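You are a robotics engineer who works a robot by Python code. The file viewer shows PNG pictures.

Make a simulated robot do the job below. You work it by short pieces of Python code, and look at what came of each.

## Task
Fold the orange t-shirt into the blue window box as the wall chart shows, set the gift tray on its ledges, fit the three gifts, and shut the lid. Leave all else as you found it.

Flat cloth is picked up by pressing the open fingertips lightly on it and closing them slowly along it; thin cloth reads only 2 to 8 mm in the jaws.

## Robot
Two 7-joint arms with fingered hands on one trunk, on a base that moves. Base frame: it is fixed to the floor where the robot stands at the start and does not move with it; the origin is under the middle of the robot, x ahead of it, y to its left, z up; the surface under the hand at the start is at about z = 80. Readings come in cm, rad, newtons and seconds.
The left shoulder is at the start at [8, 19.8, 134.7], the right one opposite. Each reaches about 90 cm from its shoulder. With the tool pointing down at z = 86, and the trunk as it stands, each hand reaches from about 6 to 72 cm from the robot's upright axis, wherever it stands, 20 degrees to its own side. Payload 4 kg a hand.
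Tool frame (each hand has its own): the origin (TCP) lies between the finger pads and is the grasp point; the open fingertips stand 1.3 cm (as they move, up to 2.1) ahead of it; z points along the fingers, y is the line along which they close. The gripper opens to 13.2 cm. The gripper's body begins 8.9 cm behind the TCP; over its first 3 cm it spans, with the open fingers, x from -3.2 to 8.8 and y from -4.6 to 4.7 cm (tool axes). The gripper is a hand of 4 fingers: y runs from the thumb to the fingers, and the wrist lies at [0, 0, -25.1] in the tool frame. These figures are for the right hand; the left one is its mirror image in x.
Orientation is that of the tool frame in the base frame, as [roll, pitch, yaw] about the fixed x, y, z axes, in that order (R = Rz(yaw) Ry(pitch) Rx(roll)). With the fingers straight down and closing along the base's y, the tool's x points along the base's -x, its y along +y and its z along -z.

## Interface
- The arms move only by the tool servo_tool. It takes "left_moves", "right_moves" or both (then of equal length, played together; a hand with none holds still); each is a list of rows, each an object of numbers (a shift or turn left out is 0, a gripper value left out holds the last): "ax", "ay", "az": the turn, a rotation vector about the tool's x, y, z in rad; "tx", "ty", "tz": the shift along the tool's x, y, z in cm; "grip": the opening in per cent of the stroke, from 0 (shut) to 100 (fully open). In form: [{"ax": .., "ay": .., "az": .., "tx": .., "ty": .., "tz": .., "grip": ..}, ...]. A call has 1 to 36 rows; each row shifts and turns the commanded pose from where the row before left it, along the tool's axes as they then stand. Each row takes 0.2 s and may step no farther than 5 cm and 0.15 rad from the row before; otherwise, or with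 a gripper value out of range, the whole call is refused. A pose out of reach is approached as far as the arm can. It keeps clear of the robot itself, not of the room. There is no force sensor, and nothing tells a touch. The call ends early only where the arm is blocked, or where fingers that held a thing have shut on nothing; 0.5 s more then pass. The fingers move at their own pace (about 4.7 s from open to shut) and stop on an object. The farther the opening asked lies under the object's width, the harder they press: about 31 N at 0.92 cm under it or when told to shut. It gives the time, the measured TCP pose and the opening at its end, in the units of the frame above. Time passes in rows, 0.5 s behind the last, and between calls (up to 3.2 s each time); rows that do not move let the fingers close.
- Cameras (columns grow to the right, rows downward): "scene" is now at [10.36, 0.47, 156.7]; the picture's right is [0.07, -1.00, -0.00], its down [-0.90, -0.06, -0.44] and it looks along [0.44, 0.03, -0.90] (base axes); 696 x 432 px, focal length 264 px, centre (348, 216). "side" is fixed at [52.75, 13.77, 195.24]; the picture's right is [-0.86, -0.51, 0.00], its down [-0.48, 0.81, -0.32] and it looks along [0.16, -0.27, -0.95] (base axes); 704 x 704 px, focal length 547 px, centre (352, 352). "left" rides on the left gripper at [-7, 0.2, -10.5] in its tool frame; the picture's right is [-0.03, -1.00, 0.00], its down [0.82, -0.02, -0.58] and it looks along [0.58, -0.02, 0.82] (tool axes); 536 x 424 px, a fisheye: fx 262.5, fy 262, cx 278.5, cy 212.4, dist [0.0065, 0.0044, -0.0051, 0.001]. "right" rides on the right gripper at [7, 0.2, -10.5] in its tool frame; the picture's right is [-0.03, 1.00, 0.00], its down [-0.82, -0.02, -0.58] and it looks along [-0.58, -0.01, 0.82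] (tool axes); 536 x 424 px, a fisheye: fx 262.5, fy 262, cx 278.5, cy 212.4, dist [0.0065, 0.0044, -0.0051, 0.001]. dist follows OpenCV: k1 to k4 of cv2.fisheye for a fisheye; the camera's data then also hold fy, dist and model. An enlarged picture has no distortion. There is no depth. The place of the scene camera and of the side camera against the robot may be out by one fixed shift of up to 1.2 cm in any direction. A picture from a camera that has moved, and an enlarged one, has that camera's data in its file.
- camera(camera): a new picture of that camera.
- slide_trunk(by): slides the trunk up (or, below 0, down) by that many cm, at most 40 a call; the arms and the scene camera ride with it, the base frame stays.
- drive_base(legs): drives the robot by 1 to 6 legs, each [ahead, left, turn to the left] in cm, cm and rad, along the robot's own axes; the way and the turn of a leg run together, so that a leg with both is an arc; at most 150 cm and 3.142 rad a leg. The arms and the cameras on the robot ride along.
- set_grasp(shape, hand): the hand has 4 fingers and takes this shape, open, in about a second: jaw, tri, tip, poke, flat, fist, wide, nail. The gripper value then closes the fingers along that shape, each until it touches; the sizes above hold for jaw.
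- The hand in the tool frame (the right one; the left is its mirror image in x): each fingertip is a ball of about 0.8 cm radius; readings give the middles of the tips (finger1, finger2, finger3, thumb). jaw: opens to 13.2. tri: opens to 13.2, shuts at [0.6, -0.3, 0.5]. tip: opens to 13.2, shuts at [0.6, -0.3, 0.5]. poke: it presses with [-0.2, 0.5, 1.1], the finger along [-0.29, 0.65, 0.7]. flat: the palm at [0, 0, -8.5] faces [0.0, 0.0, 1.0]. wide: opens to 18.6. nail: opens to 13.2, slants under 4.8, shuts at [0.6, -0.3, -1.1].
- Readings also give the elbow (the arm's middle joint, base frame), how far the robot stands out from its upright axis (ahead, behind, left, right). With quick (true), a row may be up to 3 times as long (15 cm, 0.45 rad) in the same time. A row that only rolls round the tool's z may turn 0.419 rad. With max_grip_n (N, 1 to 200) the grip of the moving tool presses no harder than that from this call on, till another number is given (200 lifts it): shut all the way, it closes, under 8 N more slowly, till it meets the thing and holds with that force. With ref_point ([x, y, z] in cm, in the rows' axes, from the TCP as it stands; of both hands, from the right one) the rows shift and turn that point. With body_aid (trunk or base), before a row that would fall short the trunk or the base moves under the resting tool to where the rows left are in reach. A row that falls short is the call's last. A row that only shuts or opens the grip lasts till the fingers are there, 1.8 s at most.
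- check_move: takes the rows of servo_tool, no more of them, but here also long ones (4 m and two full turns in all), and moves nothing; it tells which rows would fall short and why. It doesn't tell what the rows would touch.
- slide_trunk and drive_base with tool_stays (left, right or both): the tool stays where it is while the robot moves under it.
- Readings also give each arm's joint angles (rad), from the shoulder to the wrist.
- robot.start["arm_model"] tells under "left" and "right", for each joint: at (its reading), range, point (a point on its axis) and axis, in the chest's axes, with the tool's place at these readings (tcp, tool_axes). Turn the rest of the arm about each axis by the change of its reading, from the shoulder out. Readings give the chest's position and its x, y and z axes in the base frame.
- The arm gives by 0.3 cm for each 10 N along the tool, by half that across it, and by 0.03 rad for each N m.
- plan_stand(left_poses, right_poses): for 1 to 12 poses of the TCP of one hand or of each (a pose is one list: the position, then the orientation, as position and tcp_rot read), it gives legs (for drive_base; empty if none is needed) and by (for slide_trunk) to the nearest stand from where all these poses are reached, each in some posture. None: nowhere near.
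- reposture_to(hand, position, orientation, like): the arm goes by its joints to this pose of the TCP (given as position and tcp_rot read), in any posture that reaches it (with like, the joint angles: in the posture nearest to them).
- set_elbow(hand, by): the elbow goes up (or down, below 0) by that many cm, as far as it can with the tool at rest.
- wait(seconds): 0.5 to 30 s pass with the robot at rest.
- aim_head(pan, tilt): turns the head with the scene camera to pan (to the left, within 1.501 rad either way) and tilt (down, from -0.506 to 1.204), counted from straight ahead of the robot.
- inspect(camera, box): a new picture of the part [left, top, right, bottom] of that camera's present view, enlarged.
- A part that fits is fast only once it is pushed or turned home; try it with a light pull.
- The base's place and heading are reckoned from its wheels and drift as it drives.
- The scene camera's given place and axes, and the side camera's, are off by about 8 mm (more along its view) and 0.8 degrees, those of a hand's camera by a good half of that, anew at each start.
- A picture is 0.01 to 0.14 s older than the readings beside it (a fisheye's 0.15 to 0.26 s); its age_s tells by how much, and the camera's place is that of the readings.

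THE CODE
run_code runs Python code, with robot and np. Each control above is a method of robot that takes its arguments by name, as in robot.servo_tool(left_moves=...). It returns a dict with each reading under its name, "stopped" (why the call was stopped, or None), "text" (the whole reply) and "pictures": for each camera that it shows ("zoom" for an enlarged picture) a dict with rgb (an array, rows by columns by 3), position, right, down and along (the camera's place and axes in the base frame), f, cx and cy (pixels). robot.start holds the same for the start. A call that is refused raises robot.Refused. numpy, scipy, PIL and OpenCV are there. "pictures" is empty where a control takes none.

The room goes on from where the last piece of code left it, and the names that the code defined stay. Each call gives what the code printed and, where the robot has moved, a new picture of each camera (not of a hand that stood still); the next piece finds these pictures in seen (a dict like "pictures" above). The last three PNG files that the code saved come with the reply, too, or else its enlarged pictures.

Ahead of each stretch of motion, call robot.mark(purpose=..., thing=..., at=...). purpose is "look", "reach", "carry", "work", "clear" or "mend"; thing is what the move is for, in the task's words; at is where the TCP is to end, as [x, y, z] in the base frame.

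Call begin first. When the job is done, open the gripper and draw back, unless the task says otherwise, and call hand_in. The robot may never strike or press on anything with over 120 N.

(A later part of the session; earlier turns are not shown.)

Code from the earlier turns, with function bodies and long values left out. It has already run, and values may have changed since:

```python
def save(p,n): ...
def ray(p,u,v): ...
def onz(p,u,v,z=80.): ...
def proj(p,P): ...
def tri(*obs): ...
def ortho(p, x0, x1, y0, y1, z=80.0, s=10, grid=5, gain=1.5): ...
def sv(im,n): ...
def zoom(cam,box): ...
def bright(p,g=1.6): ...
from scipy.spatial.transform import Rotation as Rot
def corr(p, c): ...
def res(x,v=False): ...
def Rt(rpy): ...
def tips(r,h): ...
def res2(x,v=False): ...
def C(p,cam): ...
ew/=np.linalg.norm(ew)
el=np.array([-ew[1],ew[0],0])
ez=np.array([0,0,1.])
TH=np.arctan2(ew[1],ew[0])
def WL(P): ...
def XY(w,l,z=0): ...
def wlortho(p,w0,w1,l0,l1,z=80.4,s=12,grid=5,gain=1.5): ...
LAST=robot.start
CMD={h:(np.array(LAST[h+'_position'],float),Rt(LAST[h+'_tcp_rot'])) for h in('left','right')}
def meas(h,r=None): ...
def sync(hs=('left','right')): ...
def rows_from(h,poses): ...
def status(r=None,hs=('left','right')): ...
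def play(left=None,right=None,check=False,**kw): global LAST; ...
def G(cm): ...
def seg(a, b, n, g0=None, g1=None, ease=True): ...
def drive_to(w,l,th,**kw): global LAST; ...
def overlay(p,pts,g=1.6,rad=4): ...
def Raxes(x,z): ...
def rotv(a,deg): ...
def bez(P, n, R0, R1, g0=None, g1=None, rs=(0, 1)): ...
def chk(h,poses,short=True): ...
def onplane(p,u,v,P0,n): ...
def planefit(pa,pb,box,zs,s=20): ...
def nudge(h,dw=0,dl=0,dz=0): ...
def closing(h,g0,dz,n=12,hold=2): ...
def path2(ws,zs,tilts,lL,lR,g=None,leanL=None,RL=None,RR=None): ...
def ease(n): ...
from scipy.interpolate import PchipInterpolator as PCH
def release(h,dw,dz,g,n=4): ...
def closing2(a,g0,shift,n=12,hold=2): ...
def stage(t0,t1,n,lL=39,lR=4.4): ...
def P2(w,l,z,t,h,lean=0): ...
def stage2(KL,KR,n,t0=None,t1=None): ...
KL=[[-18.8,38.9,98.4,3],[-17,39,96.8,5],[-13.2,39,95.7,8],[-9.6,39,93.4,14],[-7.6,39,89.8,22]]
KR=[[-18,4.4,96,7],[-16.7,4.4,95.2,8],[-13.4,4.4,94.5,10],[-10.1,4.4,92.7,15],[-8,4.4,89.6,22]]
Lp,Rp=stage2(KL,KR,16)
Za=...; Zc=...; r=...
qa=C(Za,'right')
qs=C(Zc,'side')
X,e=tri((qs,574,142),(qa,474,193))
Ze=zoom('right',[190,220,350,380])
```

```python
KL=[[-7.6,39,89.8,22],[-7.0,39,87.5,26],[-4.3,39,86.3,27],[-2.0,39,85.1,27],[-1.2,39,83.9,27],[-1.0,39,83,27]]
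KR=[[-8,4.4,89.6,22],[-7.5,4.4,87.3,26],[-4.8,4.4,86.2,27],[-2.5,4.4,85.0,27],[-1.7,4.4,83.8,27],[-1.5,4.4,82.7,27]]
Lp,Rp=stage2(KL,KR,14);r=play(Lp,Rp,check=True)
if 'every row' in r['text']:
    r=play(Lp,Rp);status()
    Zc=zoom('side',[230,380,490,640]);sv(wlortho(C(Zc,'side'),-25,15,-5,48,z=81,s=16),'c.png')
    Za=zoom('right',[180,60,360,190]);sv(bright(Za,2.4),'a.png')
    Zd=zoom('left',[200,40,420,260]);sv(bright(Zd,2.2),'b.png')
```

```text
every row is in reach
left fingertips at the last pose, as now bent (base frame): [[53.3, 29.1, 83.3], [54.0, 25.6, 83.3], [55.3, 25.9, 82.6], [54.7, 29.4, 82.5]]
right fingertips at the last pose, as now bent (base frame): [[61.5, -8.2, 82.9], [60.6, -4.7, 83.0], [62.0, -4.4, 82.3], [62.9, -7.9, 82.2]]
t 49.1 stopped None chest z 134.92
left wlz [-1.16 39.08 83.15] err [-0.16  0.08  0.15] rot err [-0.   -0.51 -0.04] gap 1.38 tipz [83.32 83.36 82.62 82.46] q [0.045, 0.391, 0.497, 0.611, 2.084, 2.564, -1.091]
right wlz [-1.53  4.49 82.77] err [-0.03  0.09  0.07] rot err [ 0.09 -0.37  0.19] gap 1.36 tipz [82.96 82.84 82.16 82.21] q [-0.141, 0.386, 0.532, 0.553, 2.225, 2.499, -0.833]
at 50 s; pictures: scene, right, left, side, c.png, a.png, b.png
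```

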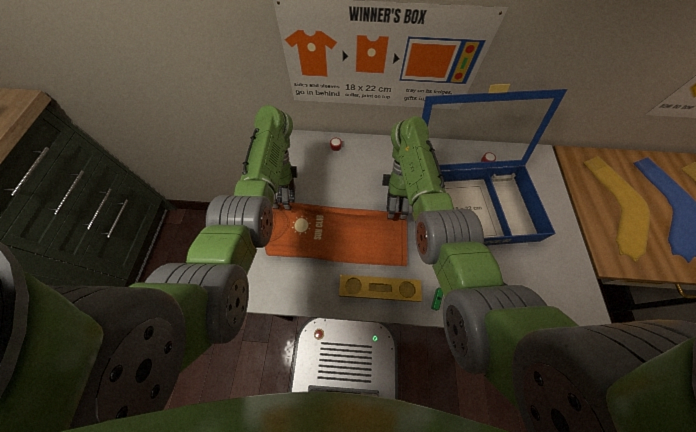

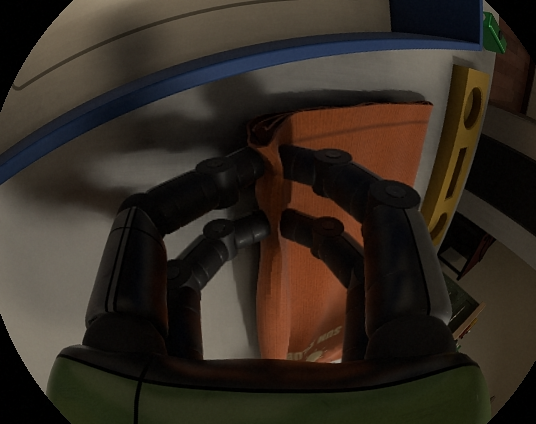

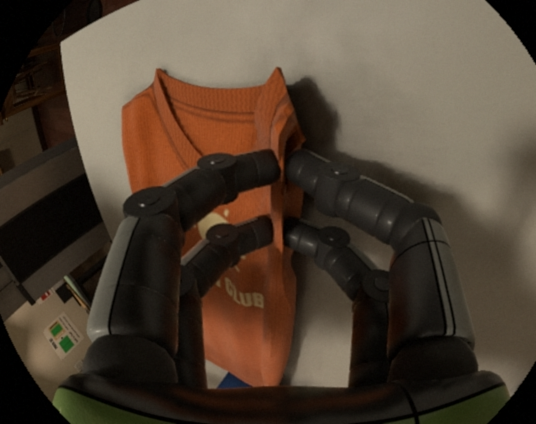

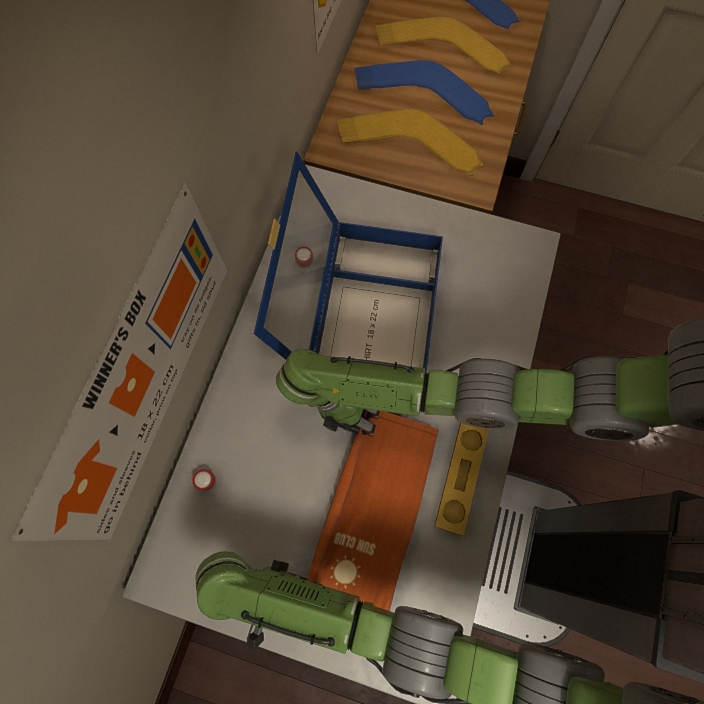

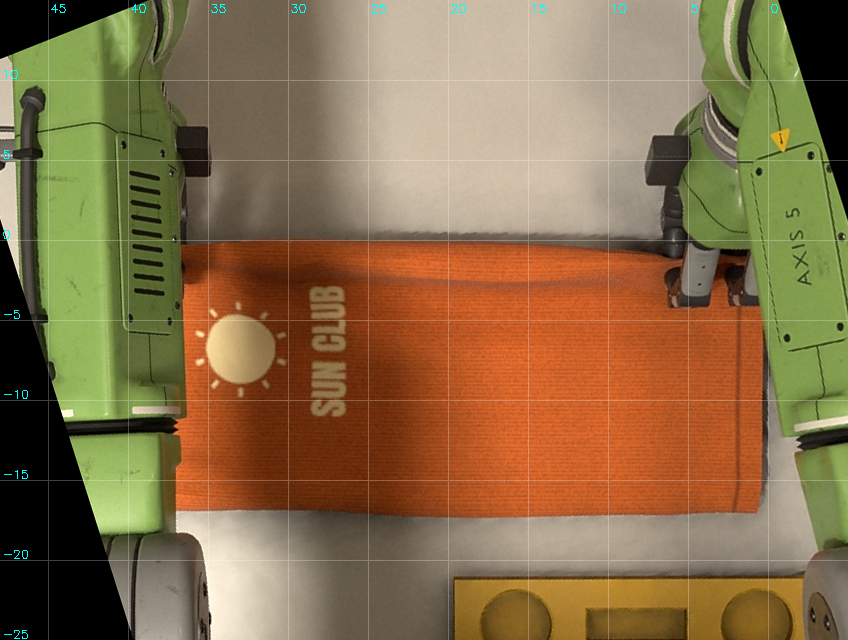

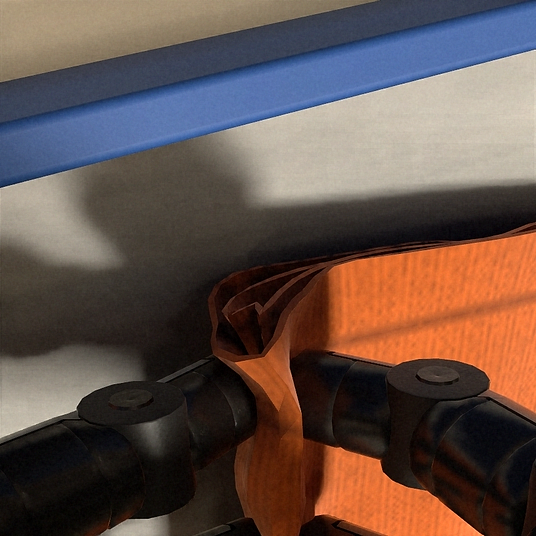

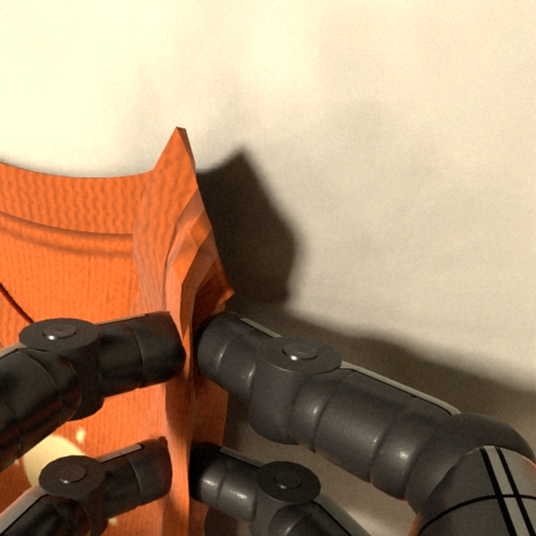

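```python
RRc=Raxes(-ew,-ez)   # right hand, camera toward the robot, closing along l
RLc=Raxes(-ew,-ez)   # left hand, camera away from the robot
Lp=release('left',0.,.6,2.9);Rp=release('right',0.,.6,2.9)
Lp+=bez([Lp[-1][0],XY(0.3,39,90),XY(-1,40,92),XY(-3,40,92)],20,Lp[-1][1],RLc,G(2.9),G(6.6),rs=(.08,1))
Rp+=bez([Rp[-1][0],XY(0,4.4,91),XY(-10,18,91),XY(-13.2,22.6,86)],20,Rp[-1][1],RRc,G(2.9),G(6.6),rs=(.05,1))
for a in Rp[::2]: print(WL(a[0]),WL(a[0]-25*a[1][:,2]))
r=play(Lp,Rp,check=True)
if 'every row' in r['text']:
    robot.mark(purpose='reach',thing='orange t-shirt',at=[float(a) for a in Rp[-1][0]])
    r=play(Lp,Rp);status()
    Zb=zoom('scene',[250,150,430,320]);sv(wlortho(C(Zb,'scene'),-25,12,-5,50,z=81,s=16),'a.png')
    Zc=zoom('side',[230,380,510,660]);sv(wlortho(C(Zc,'side'),-25,12,-5,50,z=81,s=16),'c.png')
```

```text
[-1.5   4.4  82.85] [  9.85   4.4  105.13]
[-1.5   4.4  83.15] [  9.85   4.4  105.43]
[-1.4   4.43 83.94] [  9.95   4.43 106.22]
[-1.39  4.83 85.48] [  9.46   4.31 108.  ]
[-1.86  5.89 87.06] [  7.98   4.61 110.01]
[-2.94  7.76 88.38] [  5.57   5.81 111.8 ]
[-4.6  10.32 89.21] [  2.36   7.96 113.1 ]
[-6.63 13.28 89.47] [ -1.32  10.85 113.77]
[-8.71 16.26 89.16] [ -5.02  14.1  113.79]
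[-10.56  18.87  88.41] [ -8.3   17.26 113.25]
[-11.98  20.87  87.41] [-10.88  19.94 112.37]
[-12.91  22.18  86.42] [-12.62  21.91 111.41]
every row is in reach
left fingertips at the last pose, as now bent (base frame): [[53.8, 29.1, 92.0], [50.3, 28.4, 91.9], [50.6, 26.9, 91.9], [54.1, 27.5, 91.9]]
right fingertips at the last pose, as now bent (base frame): [[44.4, 9.1, 85.8], [47.9, 10.0, 85.7], [48.2, 8.4, 85.8], [44.7, 7.5, 85.8]]
t 58.9 stopped None chest z 135.23
left wlz [-3.14 40.05 92.03] err [-0.14  0.05  0.03] rot err [-0.17 -0.16 -0.1 ] gap 6.53 tipz [91.51 91.36 91.55 91.44] q [0.087, -0.445, 1.382, 0.888, 2.302, 2.302, -2.506]
right wlz [-13.23  22.63  85.98] err [-0.03  0.03 -0.02] rot err [-0.    0.12  0.24] gap 6.55 tipz [85.43 85.36 85.51 85.44] q [-0.726, -0.014, 0.339, 1.611, 2.147, 2.515, 1.302]
at 59 s; pictures: scene, right, left, side, a.png, c.png
```

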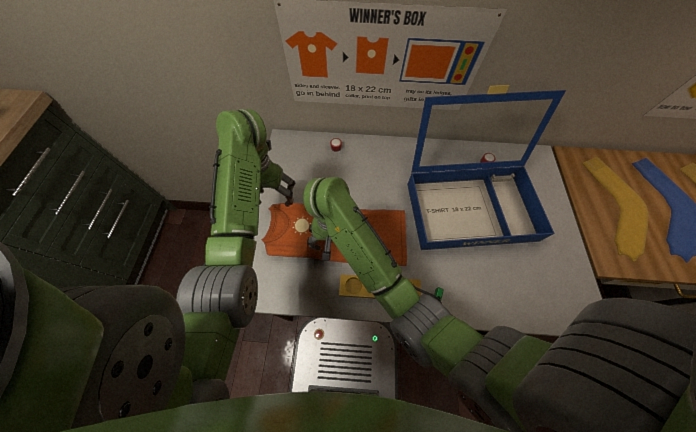

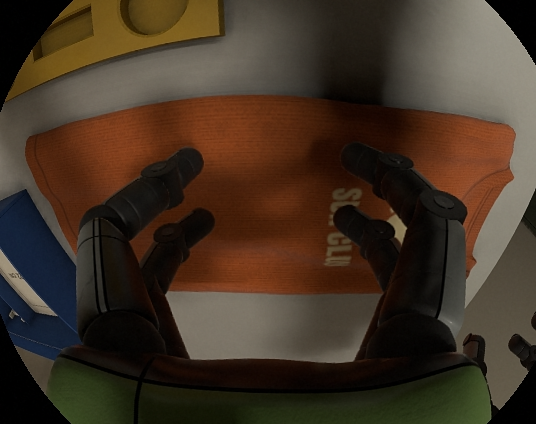

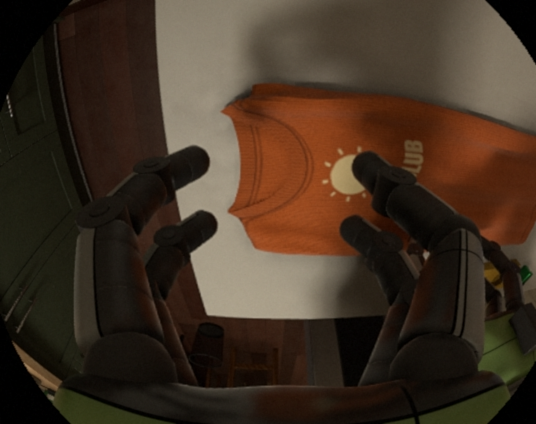

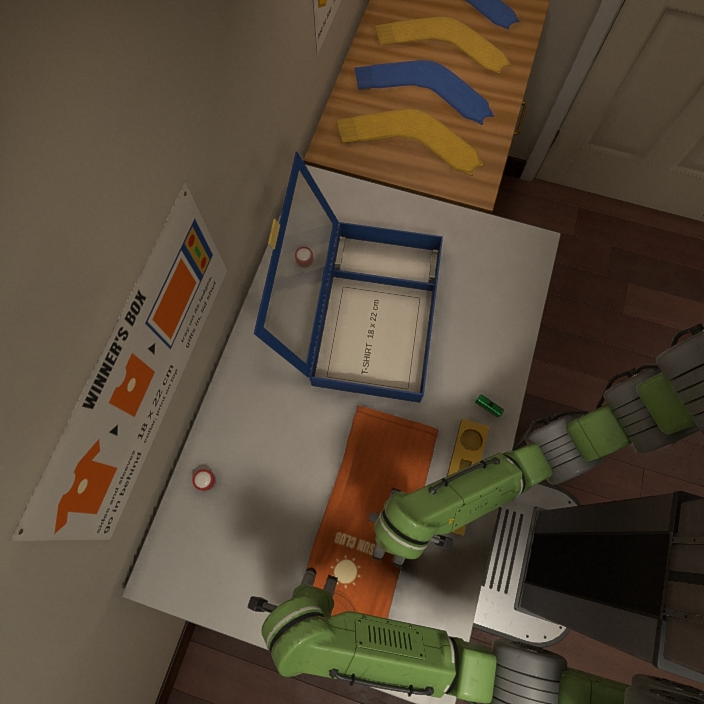

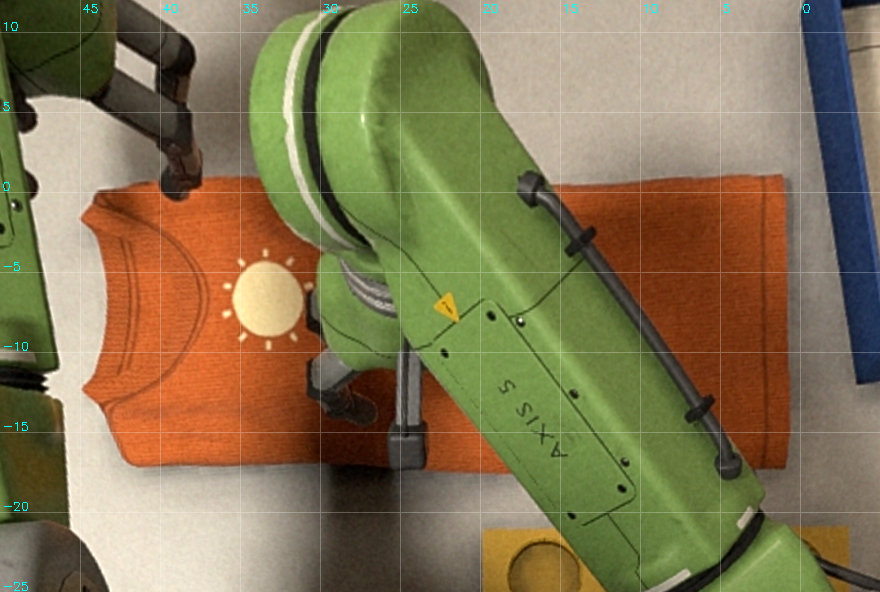

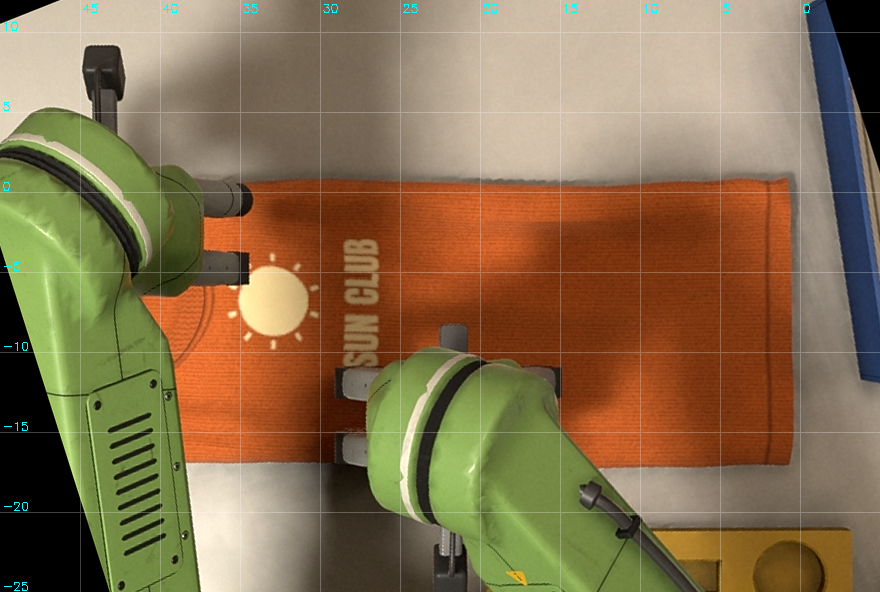

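```python
S7=seen
ql=C(S7['left'],'left');qr=C(S7['right'],'right')
print('collar tips',WL(onz(ql,221,111,81)),WL(onz(ql,227,211,81)),'shoulders',WL(onz(ql,254,85,81)),WL(onz(ql,258,251,81)),'neck',WL(onz(ql,240,165,81)))
print('right: hem',WL(onz(qr,29,137,81)),'near edge',WL(onz(qr,270,96,81)),'far edge',WL(onz(qr,270,293,81)),'tip',WL(onz(qr,514,178,81)))
ZB4=zoom('side',[295,210,455,410]);sv(bright(ZB4),'a.png')
ZB5=zoom('scene',[400,150,570,260]);sv(bright(ZB5),'b.png')
ZB6=zoom('scene',[470,160,560,245]);sv(bright(ZB6,2),'c.png')
```

```text
collar tips [-1.33 44.86 81.  ] [-11.39  45.06  81.  ] shoulders [ 0.8  42.11 81.  ] [-16.8   42.08  81.  ] neck [-6.32 43.47 81.  ]
right: hem [-17.09   1.37  81.  ] near edge [-17.27  22.37  81.  ] far edge [ 0.93 21.75 81.  ] tip [-12.33  44.3   81.  ]
at 59 s; pictures: a.png, b.png, c.png
```

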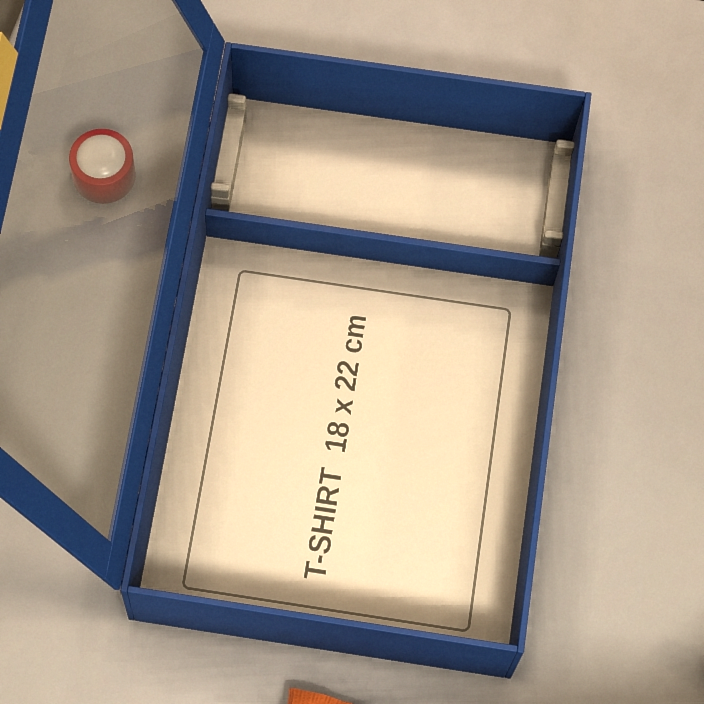

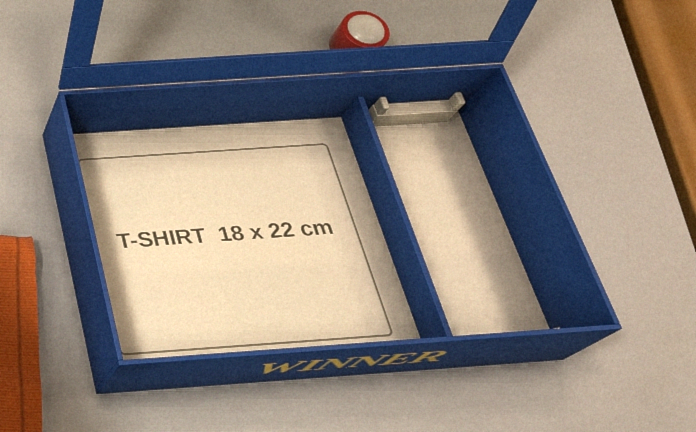

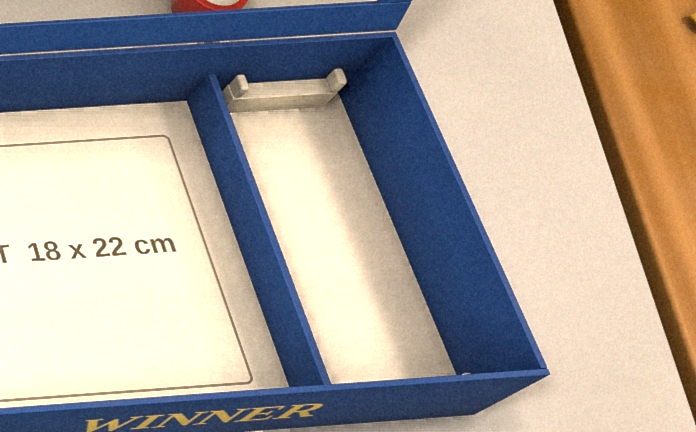

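```python
qs=C(ZB4,'side');qc=C(ZB5,'scene')
top_s={'BL':(122,591),'FL':(523,653),'FR':(591,93),'BR':(226,43)}
top_c={'BL':(59,93),'FL':(117,365),'FR':(621,327),'BR':(503,63)}
for k in top_s: 
    print(k,WL(onz(qs,*top_s[k],86.65)),WL(onz(qc,*top_c[k],86.65)))
Bs=np.array([onz(qs,*top_s[k],86.65) for k in('BL','FL','FR','BR')]);Bc=np.array([onz(qc,*top_c[k],86.65) for k in('BL','FL','FR','BR')])
def boxframe(B):
    eu=(B[2]+B[3]-B[0]-B[1]);eu[2]=0;eu/=np.linalg.norm(eu);ev=np.array([-eu[1],eu[0],0]);o=(B[0]+B[1])/2;o[2]=0
    return o,eu,ev
FS=boxframe(Bs);FC=boxframe(Bc)
def UV(F,P): d=np.array(P)-F[0];return np.array([d@F[1],d@F[2],d[2]])
print([UV(FS,b) for b in Bs],[UV(FC,b) for b in Bc],np.degrees(np.arctan2(FS[2]@el,FS[2]@ew)),np.degrees(np.arctan2(FC[2]@el,FC[2]@ew)))
for z in(80.3,80.5):
    print('outline',[UV(FS,onz(qs,*uv,z)) for uv in((240,270),(511,310),(468,631),(183,586))],[UV(FC,onz(qc,*uv,z)) for uv in((326,143),(392,336))])
    print('div bottom',[UV(FS,onz(qs,*uv,z)) for uv in((206,236),(554,286))],UV(FC,onz(qc,342,117,z)))
for z in(83.5,84,84.5,85): print('div top',z,[UV(FS,onz(qs,*uv,z)) for uv in((207,214),(207,210),(559,264))],UV(FC,onz(qc,360,97,z)))
for z in(81.5,82,82.5,83): print('stops',z,[UV(FS,onz(qs,*uv,z)) for uv in((237,100),(221,188),(565,145),(554,236))],[UV(FC,onz(qc,*uv,z)) for uv in((383,100),(458,95))])
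```

```text
BL [11.63 -0.51 86.65] [11.51 -0.15 86.65]
FL [-11.73  -4.    86.65] [-11.77  -3.61  86.65]
FR [ -6.22 -40.86  86.65] [ -5.99 -40.56  86.65]
BR [ 17.18 -37.3   86.65] [ 17.41 -37.04  86.65]
[array([ 0.01, 11.81, 86.65]), array([ -0.01, -11.81,  86.65]), array([ 37.26, -11.84,  86.65]), array([37.22, 11.84, 86.65])] [array([ 0.12, 11.77, 86.65]), array([ -0.12, -11.77,  86.65]), array([ 37.29, -11.83,  86.65]), array([37.47, 11.83, 86.65])] 8.538349361655454 8.998141004901491
outline [array([24.41,  8.92, 80.3 ]), array([24.35, -8.97, 80.3 ]), array([ 2.53, -8.9 , 80.3 ]), array([ 2.61,  8.92, 80.3 ])] [array([24.52,  9.05, 80.3 ]), array([24.38, -8.98, 80.3 ])]
div bottom [array([26.49, 11.53, 80.3 ]), array([ 26.49, -11.54,  80.3 ])] [26.73 11.57 80.3 ]
outline [array([24.32,  8.9 , 80.5 ]), array([24.26, -8.96, 80.5 ]), array([ 2.47, -8.88, 80.5 ]), array([ 2.56,  8.9 , 80.5 ])] [array([24.39,  8.93, 80.5 ]), array([24.25, -9.05, 80.5 ])]
div bottom [array([26.4 , 11.51, 80.5 ]), array([ 26.4 , -11.53,  80.5 ])] [26.59 11.44 80.5 ]
div top 83.5 [array([26.5 , 11.36, 83.5 ]), array([26.78, 11.41, 83.5 ]), array([ 26.53, -11.41,  83.5 ])] [26.74 11.46 83.5 ]
div top 84 [array([26.25, 11.31, 84.  ]), array([26.54, 11.35, 84.  ]), array([ 26.28, -11.37,  84.  ])] [26.39 11.14 84.  ]
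div top 84.5 [array([26.01, 11.25, 84.5 ]), array([26.29, 11.29, 84.5 ]), array([ 26.04, -11.33,  84.5 ])] [26.04 10.82 84.5 ]
div top 85 [array([25.76, 11.19, 85.  ]), array([26.04, 11.24, 85.  ]), array([ 25.79, -11.28,  85.  ])] [25.69 10.5  85.  ]
stops 81.5 [array([36.16, 11.03, 81.5 ]), array([29.51, 11.01, 81.5 ]), array([ 36.23, -11.02,  81.5 ]), array([ 29.47, -11.04,  81.5 ])] [array([30.05, 12.28, 81.5 ]), array([36.79, 12.27, 81.5 ])]
stops 82 [array([35.87, 10.98, 82.  ]), array([29.26, 10.95, 82.  ]), array([ 35.94, -10.98,  82.  ]), array([ 29.22, -11.  ,  82.  ])] [array([29.68, 11.96, 82.  ]), array([36.38, 11.96, 82.  ])]
stops 82.5 [array([35.59, 10.92, 82.5 ]), array([29.  , 10.89, 82.5 ]), array([ 35.66, -10.94,  82.5 ]), array([ 28.96, -10.96,  82.5 ])] [array([29.32, 11.64, 82.5 ]), array([35.98, 11.64, 82.5 ])]
stops 83 [array([35.3 , 10.86, 83.  ]), array([28.74, 10.84, 83.  ]), array([ 35.37, -10.9 ,  83.  ]), array([ 28.7 , -10.92,  83.  ])] [array([28.96, 11.33, 83.  ]), array([35.57, 11.32, 83.  ])]
at 59 s; pictures: none, as the robot has not moved
```

```python
LM=22.3
Rp=seg(CMD['right'],(XY(-13.4,LM,81.3),RRc),6)
robot.mark(purpose='reach',thing='orange t-shirt',at=[float(a) for a in Rp[-1][0]])
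r=play(None,Rp);status(hs=('right',))
robot.mark(purpose='work',thing='orange t-shirt',at=[float(a) for a in Rp[-1][0]])
Rp=closing2(CMD['right'],6.6,0*ew,n=16,hold=2)[1:]
r=play(None,Rp);status(hs=('right',));print(r['right_fingertips'])
Za=zoom('right',[190,60,360,190]);sv(bright(Za,2.4),'a.png')
Zc=zoom('side',[230,380,510,660]);sv(wlortho(C(Zc,'side'),-25,12,-5,50,z=81,s=16),'c.png')
Zd=zoom('left',[300,50,536,300]);sv(bright(Zd,2.),'b.png')
```

```text
t 60.6 stopped None chest z 135.25
right wlz [-13.41  22.45  81.73] err [-0.01  0.15  0.43] rot err [0.37 0.09 0.35] gap 6.58 tipz [81.35 81.3  81.24 81.16] q [-0.723, 0.014, 0.216, 1.587, 2.318, 2.281, 1.464]
t 67.7 stopped None chest z 135.23
right wlz [-13.38  22.34  81.51] err [0.02 0.04 0.21] rot err [0.01 0.12 0.35] gap 1.35 tipz [81.19 81.25 81.26 81.21] q [-0.723, 0.014, 0.215, 1.583, 2.314, 2.281, 1.464]
[[1.76, 0.92, 0.32], [-1.77, 0.94, 0.26], [-1.79, -0.91, 0.25], [1.94, -1.07, 0.3]]
at 68 s; pictures: scene, right, side, a.png, c.png, b.png
```

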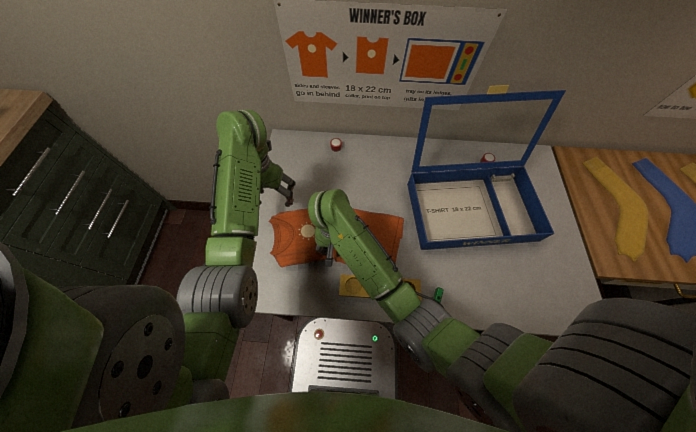

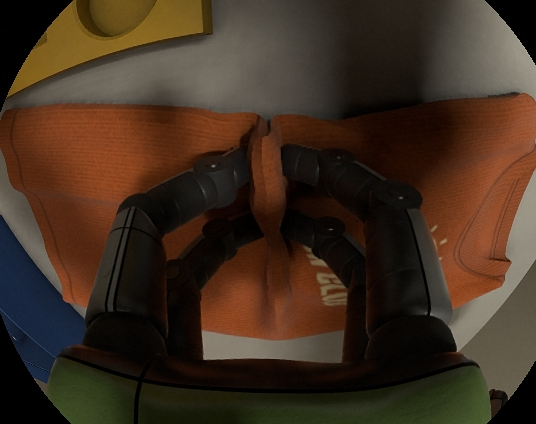

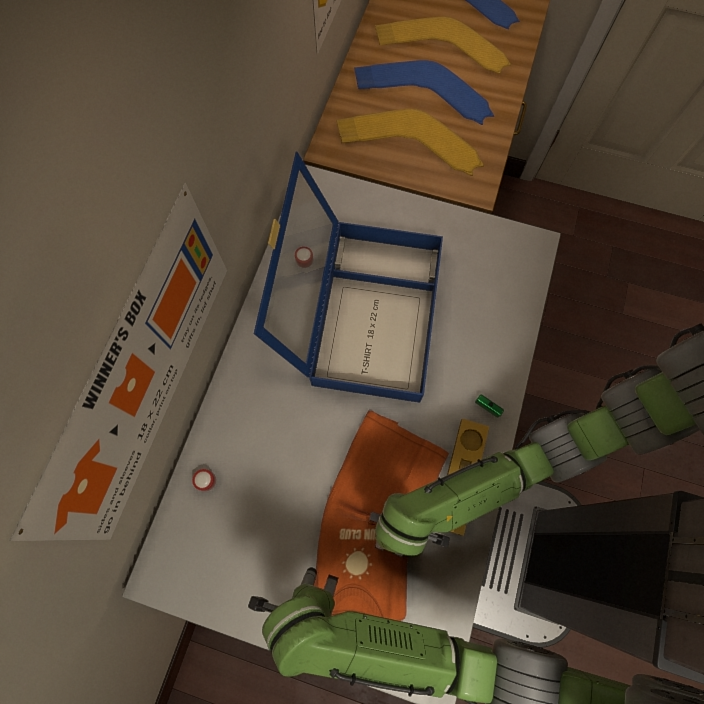

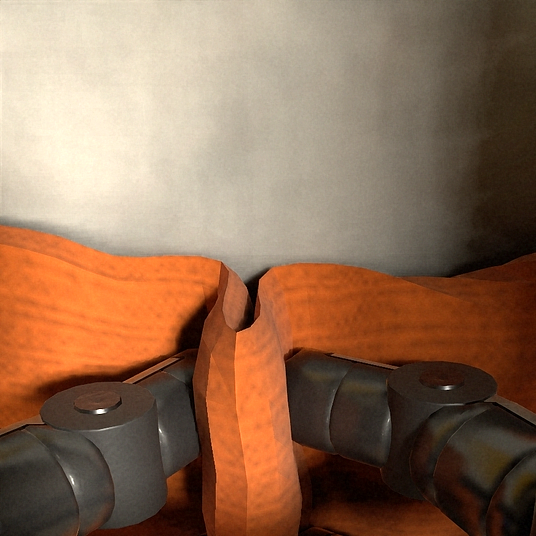

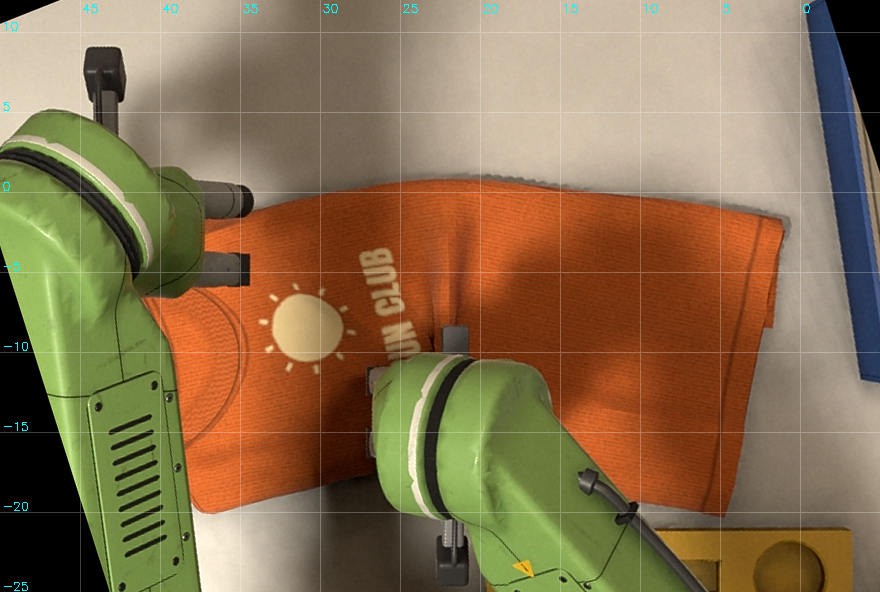

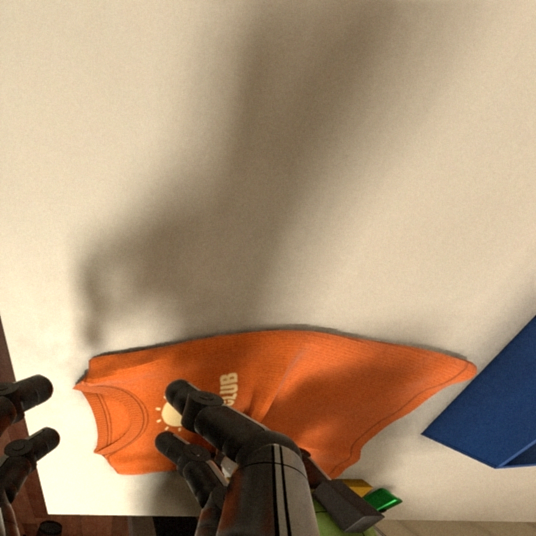

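```python
def PC(w,l,z,lean=0,tilt=0,yaw=0): return (XY(w,l,z),rotv(ez,yaw)@rotv(el,tilt)@rotv(ew,lean)@RRc)
n=16
Rp=seg(CMD['right'],PC(-13.4,LM,82.6,35,-8),9);Rp+=[Rp[-1]]*(n-9)
Lp=bez([CMD['left'][0],XY(-3,33,91),XY(-3,22.2,91),XY(-3,22.2,86),XY(-3,22.2,81.3)],n,CMD['left'][1],RLc,None,G(5.4))
for a in Lp[::2]: print(WL(a[0]),end='')
r=play(Lp,Rp,check=True)
if 'every row' in r['text']:
    robot.mark(purpose='reach',thing='orange t-shirt',at=[float(a) for a in Lp[-1][0]])
    r=play(Lp,Rp);status()
    Zc=zoom('side',[230,380,510,660]);sv(wlortho(C(Zc,'side'),-25,12,-5,50,z=81,s=16),'c.png')
```

```text
[-3.   38.94 91.86][-3.   35.79 91.5 ][-3.   31.73 90.93][-3.   27.7  89.93][-3.   24.64 88.32][-3.   22.93 86.19][-3.   22.31 83.91][-3.   22.2  81.99]right hand would fall short: row 7, 8 (row 7: joint 5 at its end (1 is at the shoulder); short by 0.0 cm and 0.07 rad; another posture of the arm reaches the last pose; with body_aid the robot looks for a place from which the rows are in reach)
left fingertips at the last pose, as now bent (base frame): [[57.0, 15.1, 80.9], [53.6, 14.2, 80.8], [55.4, 6.3, 80.9], [58.9, 7.1, 80.8]]
right fingertips at the last pose, as now bent (base frame): [[44.2, 9.0, 82.6], [47.7, 9.8, 83.1], [48.1, 8.4, 82.1], [44.6, 7.4, 81.5]]
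at 68 s; pictures: scene, side
```

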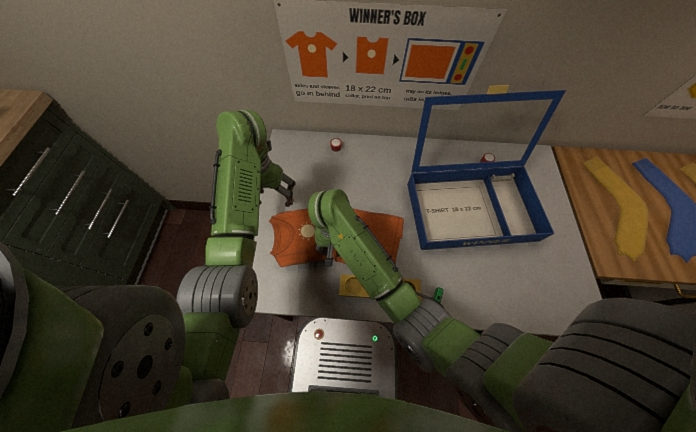

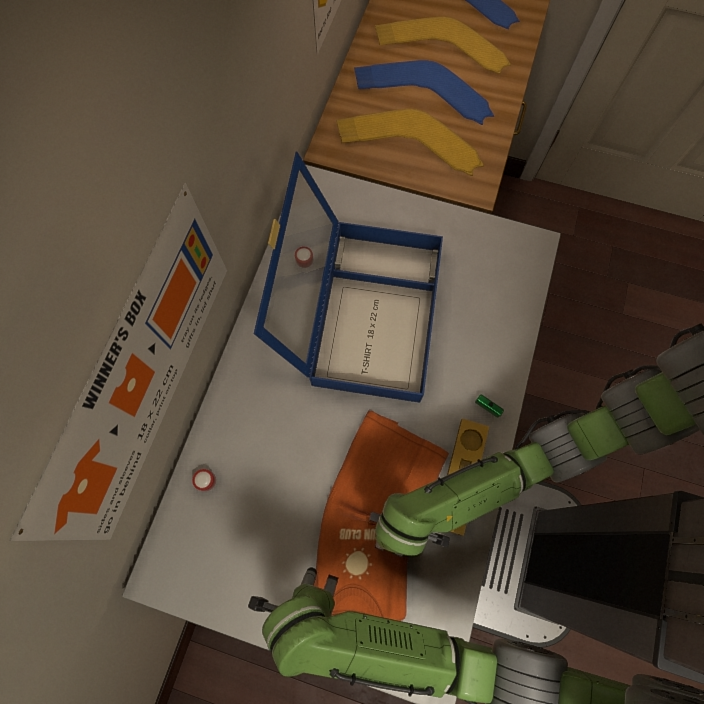

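```python
AM=robot.start['arm_model']
def fk(h,q,chest):
    # chest=(pos,R); returns tcp p,R and joint points
    m=AM[h];R=np.eye(3);t=np.zeros(3);pts=[];axs=[]
    for i in range(7):
        a=np.array(m['axis'][i]);a=a/np.linalg.norm(a);c=np.array(m['point'][i])
        pts.append(R@c+t);axs.append(R@a)
        d=q[i]-m['at'][i];Kx=np.array([[0,-a[2],a[1]],[a[2],0,-a[0]],[-a[1],a[0],0]]);Ri=np.eye(3)+np.sin(d)*Kx+(1-np.cos(d))*Kx@Kx
        t=R@(c-Ri@c)+t;R=R@Ri
    p=R@np.array(m['tcp'])+t;Rt_=R@np.array(m['tool_axes']).T
    cp,cR=chest
    return cp+cR@p,cR@Rt_,np.array(pts)@cR.T+cp,np.array(axs)@cR.T
def chest_now(): return np.array(LAST['chest position']),np.array(LAST['chest axes']).T
def chest_at(w,l,z,dth=0): return XY(w+.3,l,z),Rot.from_rotvec([0,0,TH+np.radians(dth)]).as_matrix()
def ik(h,pose,chest,q0,it=60):
    rg=np.array(AM[h]['range']);q=np.array(q0,float)
    for _ in range(it):
        p,R,pts,axs=fk(h,q,chest)
        e=np.r_[(pose[0]-p)/20,Rot.from_matrix(pose[1]@R.T).as_rotvec()]
        J=np.vstack([np.cross(axs,p-pts).T/20,axs.T])
        m=np.minimum(q-rg[:,0],rg[:,1]-q);Wt=np.clip(m/.25,.02,1)
        grad=np.clip((rg[:,0]+.35-q),0,None)-np.clip(q-(rg[:,1]-.35),0,None)
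        Jw=J*Wt;Ji=Wt[:,None]*(Jw.T@np.linalg.inv(Jw@Jw.T+1e-4*np.eye(6)))
        dq=Ji@e+.3*(np.eye(7)-np.linalg.pinv(J)@J)@grad*(_<it-15)
        q=np.clip(q+dq*min(1,.25/max(np.abs(dq).max(),1e-9)),rg[:,0],rg[:,1])
    p,R,pts,axs=fk(h,q,chest)
    err=np.linalg.norm(pose[0]-p)+20*np.linalg.norm(Rot.from_matrix(pose[1]@R.T).as_rotvec())
    return q,err,pts
for h in('left','right'):
    p,R,pts,_=fk(h,LAST[h+'_joint angles'],chest_now());print(WL(p),WL(meas(h)[0]),np.degrees(Rot.from_matrix(R@meas(h)[1].T).as_rotvec()))
for lean,tilt in((35,-8),(25,-8),(20,-15),(15,-20),(25,0)):
    q,e,pts=ik('right',PC(-13.4,LM,82.6,lean,tilt),chest_now(),LAST['right_joint angles']);print(lean,tilt,q,round(e,2),WL(pts[3]),WL(pts[5]))
q,e,pts=ik('left',PC(-3,LM,81.5),chest_now(),LAST['left_joint angles']);print(q,round(e,2),WL(pts[3]),WL(pts[5]))
for lean,tilt in((35,-8),(30,-8),(25,-8),(25,-15),(20,-15)):
    Rp=seg(CMD['right'],PC(-13.4,LM,82.6,lean,tilt),9);Rp+=[Rp[-1]]*(n-9)
    r=robot.check_move(left_moves=rows_from('left',Lp),right_moves=rows_from('right',Rp));print(lean,tilt,r['text'].split('\n')[0])
```

```text
[-3.35 40.04 92.05] [-3.21 40.02 92.05] [ 0.01  0.06 -0.  ]
[-13.45  22.35  81.56] [-13.38  22.34  81.51] [-0.01 -0.09  0.02]
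35 -8 [-0.43  0.02 -0.35  2.2   2.86  1.82  1.45] 8.0 [-43.49  -3.73 101.42] [-16.13   9.14 106.88]
25 -8 [-0.53  0.01 -0.29  2.11  2.86  1.8   1.53] 0.98 [-42.81  -3.52 101.33] [-16.56  11.85 105.69]
20 -15 [-0.64 -0.2   0.02  1.99  2.77  1.68  1.66] 0.0 [-43.95  -4.53 101.62] [-19.51  13.72 105.41]
15 -20 [-0.75 -0.24  0.08  1.96  2.61  1.65  1.78] 0.0 [-44.03  -4.99 101.79] [-21.7   15.81 105.41]
25 0 [-0.47 -0.   -0.11  1.94  2.86  1.97  1.46] 0.66 [-40.42  -2.22 101.37] [-13.39  11.79 105.58]
[-0.35 -0.19  0.94  0.87  2.49  1.98 -1.87] 0.0 [-31.79  32.8  108.86] [ -3.    22.29 106.64]
35 -8 right hand would fall short: row 7, 8 (row 7: joint 5 at its end (1 is at the shoulder); short by 0.0 cm and 0.07 rad; another posture of the arm reaches the last pose; with body_aid the robot looks for a place from which the rows are in reach)
30 -8 right hand would fall short: row 8 (row 8: joint 5 at its end (1 is at the shoulder); short by 0.0 cm and 0.052 rad; another posture of the arm reaches the last pose; with body_aid the robot looks for a place from which the rows are in reach)
25 -8 every row is in reach
25 -15 every row is in reach
20 -15 every row is in reach
at 68 s; pictures: scene, side
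```

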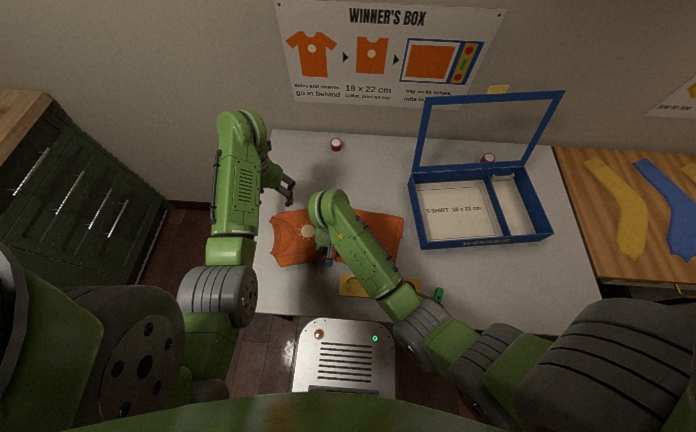

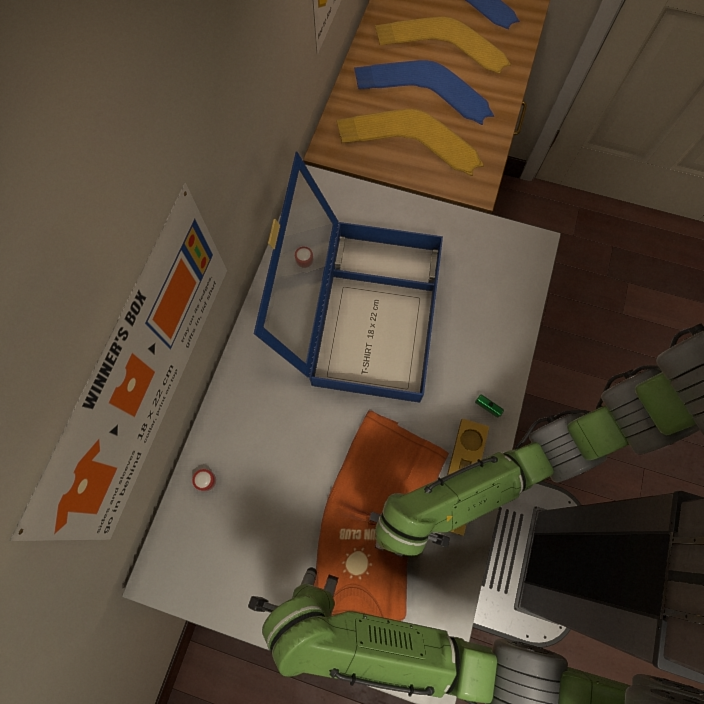

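```python
n=16
Rp=seg(CMD['right'],PC(-13.4,LM,82.5,22,-12),8);Rp+=[Rp[-1]]*(n-8)
Lp=bez([CMD['left'][0],XY(-3,33,91),XY(-3,22.2,91),XY(-3,22.2,86),XY(-3,22.2,81.3)],n,CMD['left'][1],RLc,None,G(5.6))
r=play(Lp,Rp,check=True)
if 'every row' in r['text']:
    robot.mark(purpose='reach',thing='orange t-shirt',at=[float(a) for a in Lp[-1][0]])
    r=play(Lp,Rp);status()
    if not r['stopped']:
        robot.mark(purpose='work',thing='orange t-shirt',at=[float(a) for a in Lp[-1][0]])
        Lp=closing2(CMD['left'],5.6,0*ew,n=14,hold=1)[1:]
        r=play(Lp,None);status();print(r['left_fingertips'])
    Zc=zoom('side',[230,380,510,660]);sv(wlortho(C(Zc,'side'),-25,12,-5,50,z=81,s=16),'c.png')
    Zd=zoom('left',[190,60,370,200]);sv(bright(Zd,2.2),'b.png')
```

```text
every row is in reach
left fingertips at the last pose, as now bent (base frame): [[57.0, 15.1, 80.9], [53.6, 14.2, 80.8], [55.4, 6.3, 80.9], [58.9, 7.1, 80.8]]
right fingertips at the last pose, as now bent (base frame): [[44.2, 9.0, 82.2], [47.7, 9.8, 82.9], [48.2, 8.2, 82.3], [44.7, 7.2, 81.4]]
t 72.1 stopped None chest z 135.23
left wlz [-3.12 22.15 81.75] err [-0.12 -0.05  0.45] rot err [-0.05 -0.19 -0.05] gap 5.59 tipz [81.27 81.24 81.22 81.27] q [-0.358, -0.201, 0.942, 0.883, 2.489, 1.983, -1.871]
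right wlz [-13.45  22.32  82.46] err [-0.05  0.02 -0.04] rot err [ 0.05 -0.32 -0.22] gap 1.34 tipz [82.14 82.96 82.28 81.37] q [-0.595, -0.241, 0.133, 1.908, 2.827, 1.691, 1.625]
t 78.9 stopped None chest z 135.23
left wlz [-3.13 22.17 81.58] err [-0.13 -0.03  0.28] rot err [-0.16 -0.21 -0.11] gap 1.23 tipz [81.29 81.3  81.26 81.36] q [-0.356, -0.201, 0.941, 0.883, 2.492, 1.977, -1.871]
right wlz [-13.43  22.33  82.47] err [-0.03  0.03 -0.03] rot err [ 0.05 -0.32 -0.22] gap 1.33 tipz [82.15 82.97 82.29 81.38] q [-0.595, -0.241, 0.133, 1.908, 2.827, 1.691, 1.625]
[[-1.78, 0.91, 0.29], [1.88, 0.99, 0.27], [1.75, -1.01, 0.32], [-1.93, -0.91, 0.23]]
at 79 s; pictures: scene, right, left, side, c.png, b.png
```

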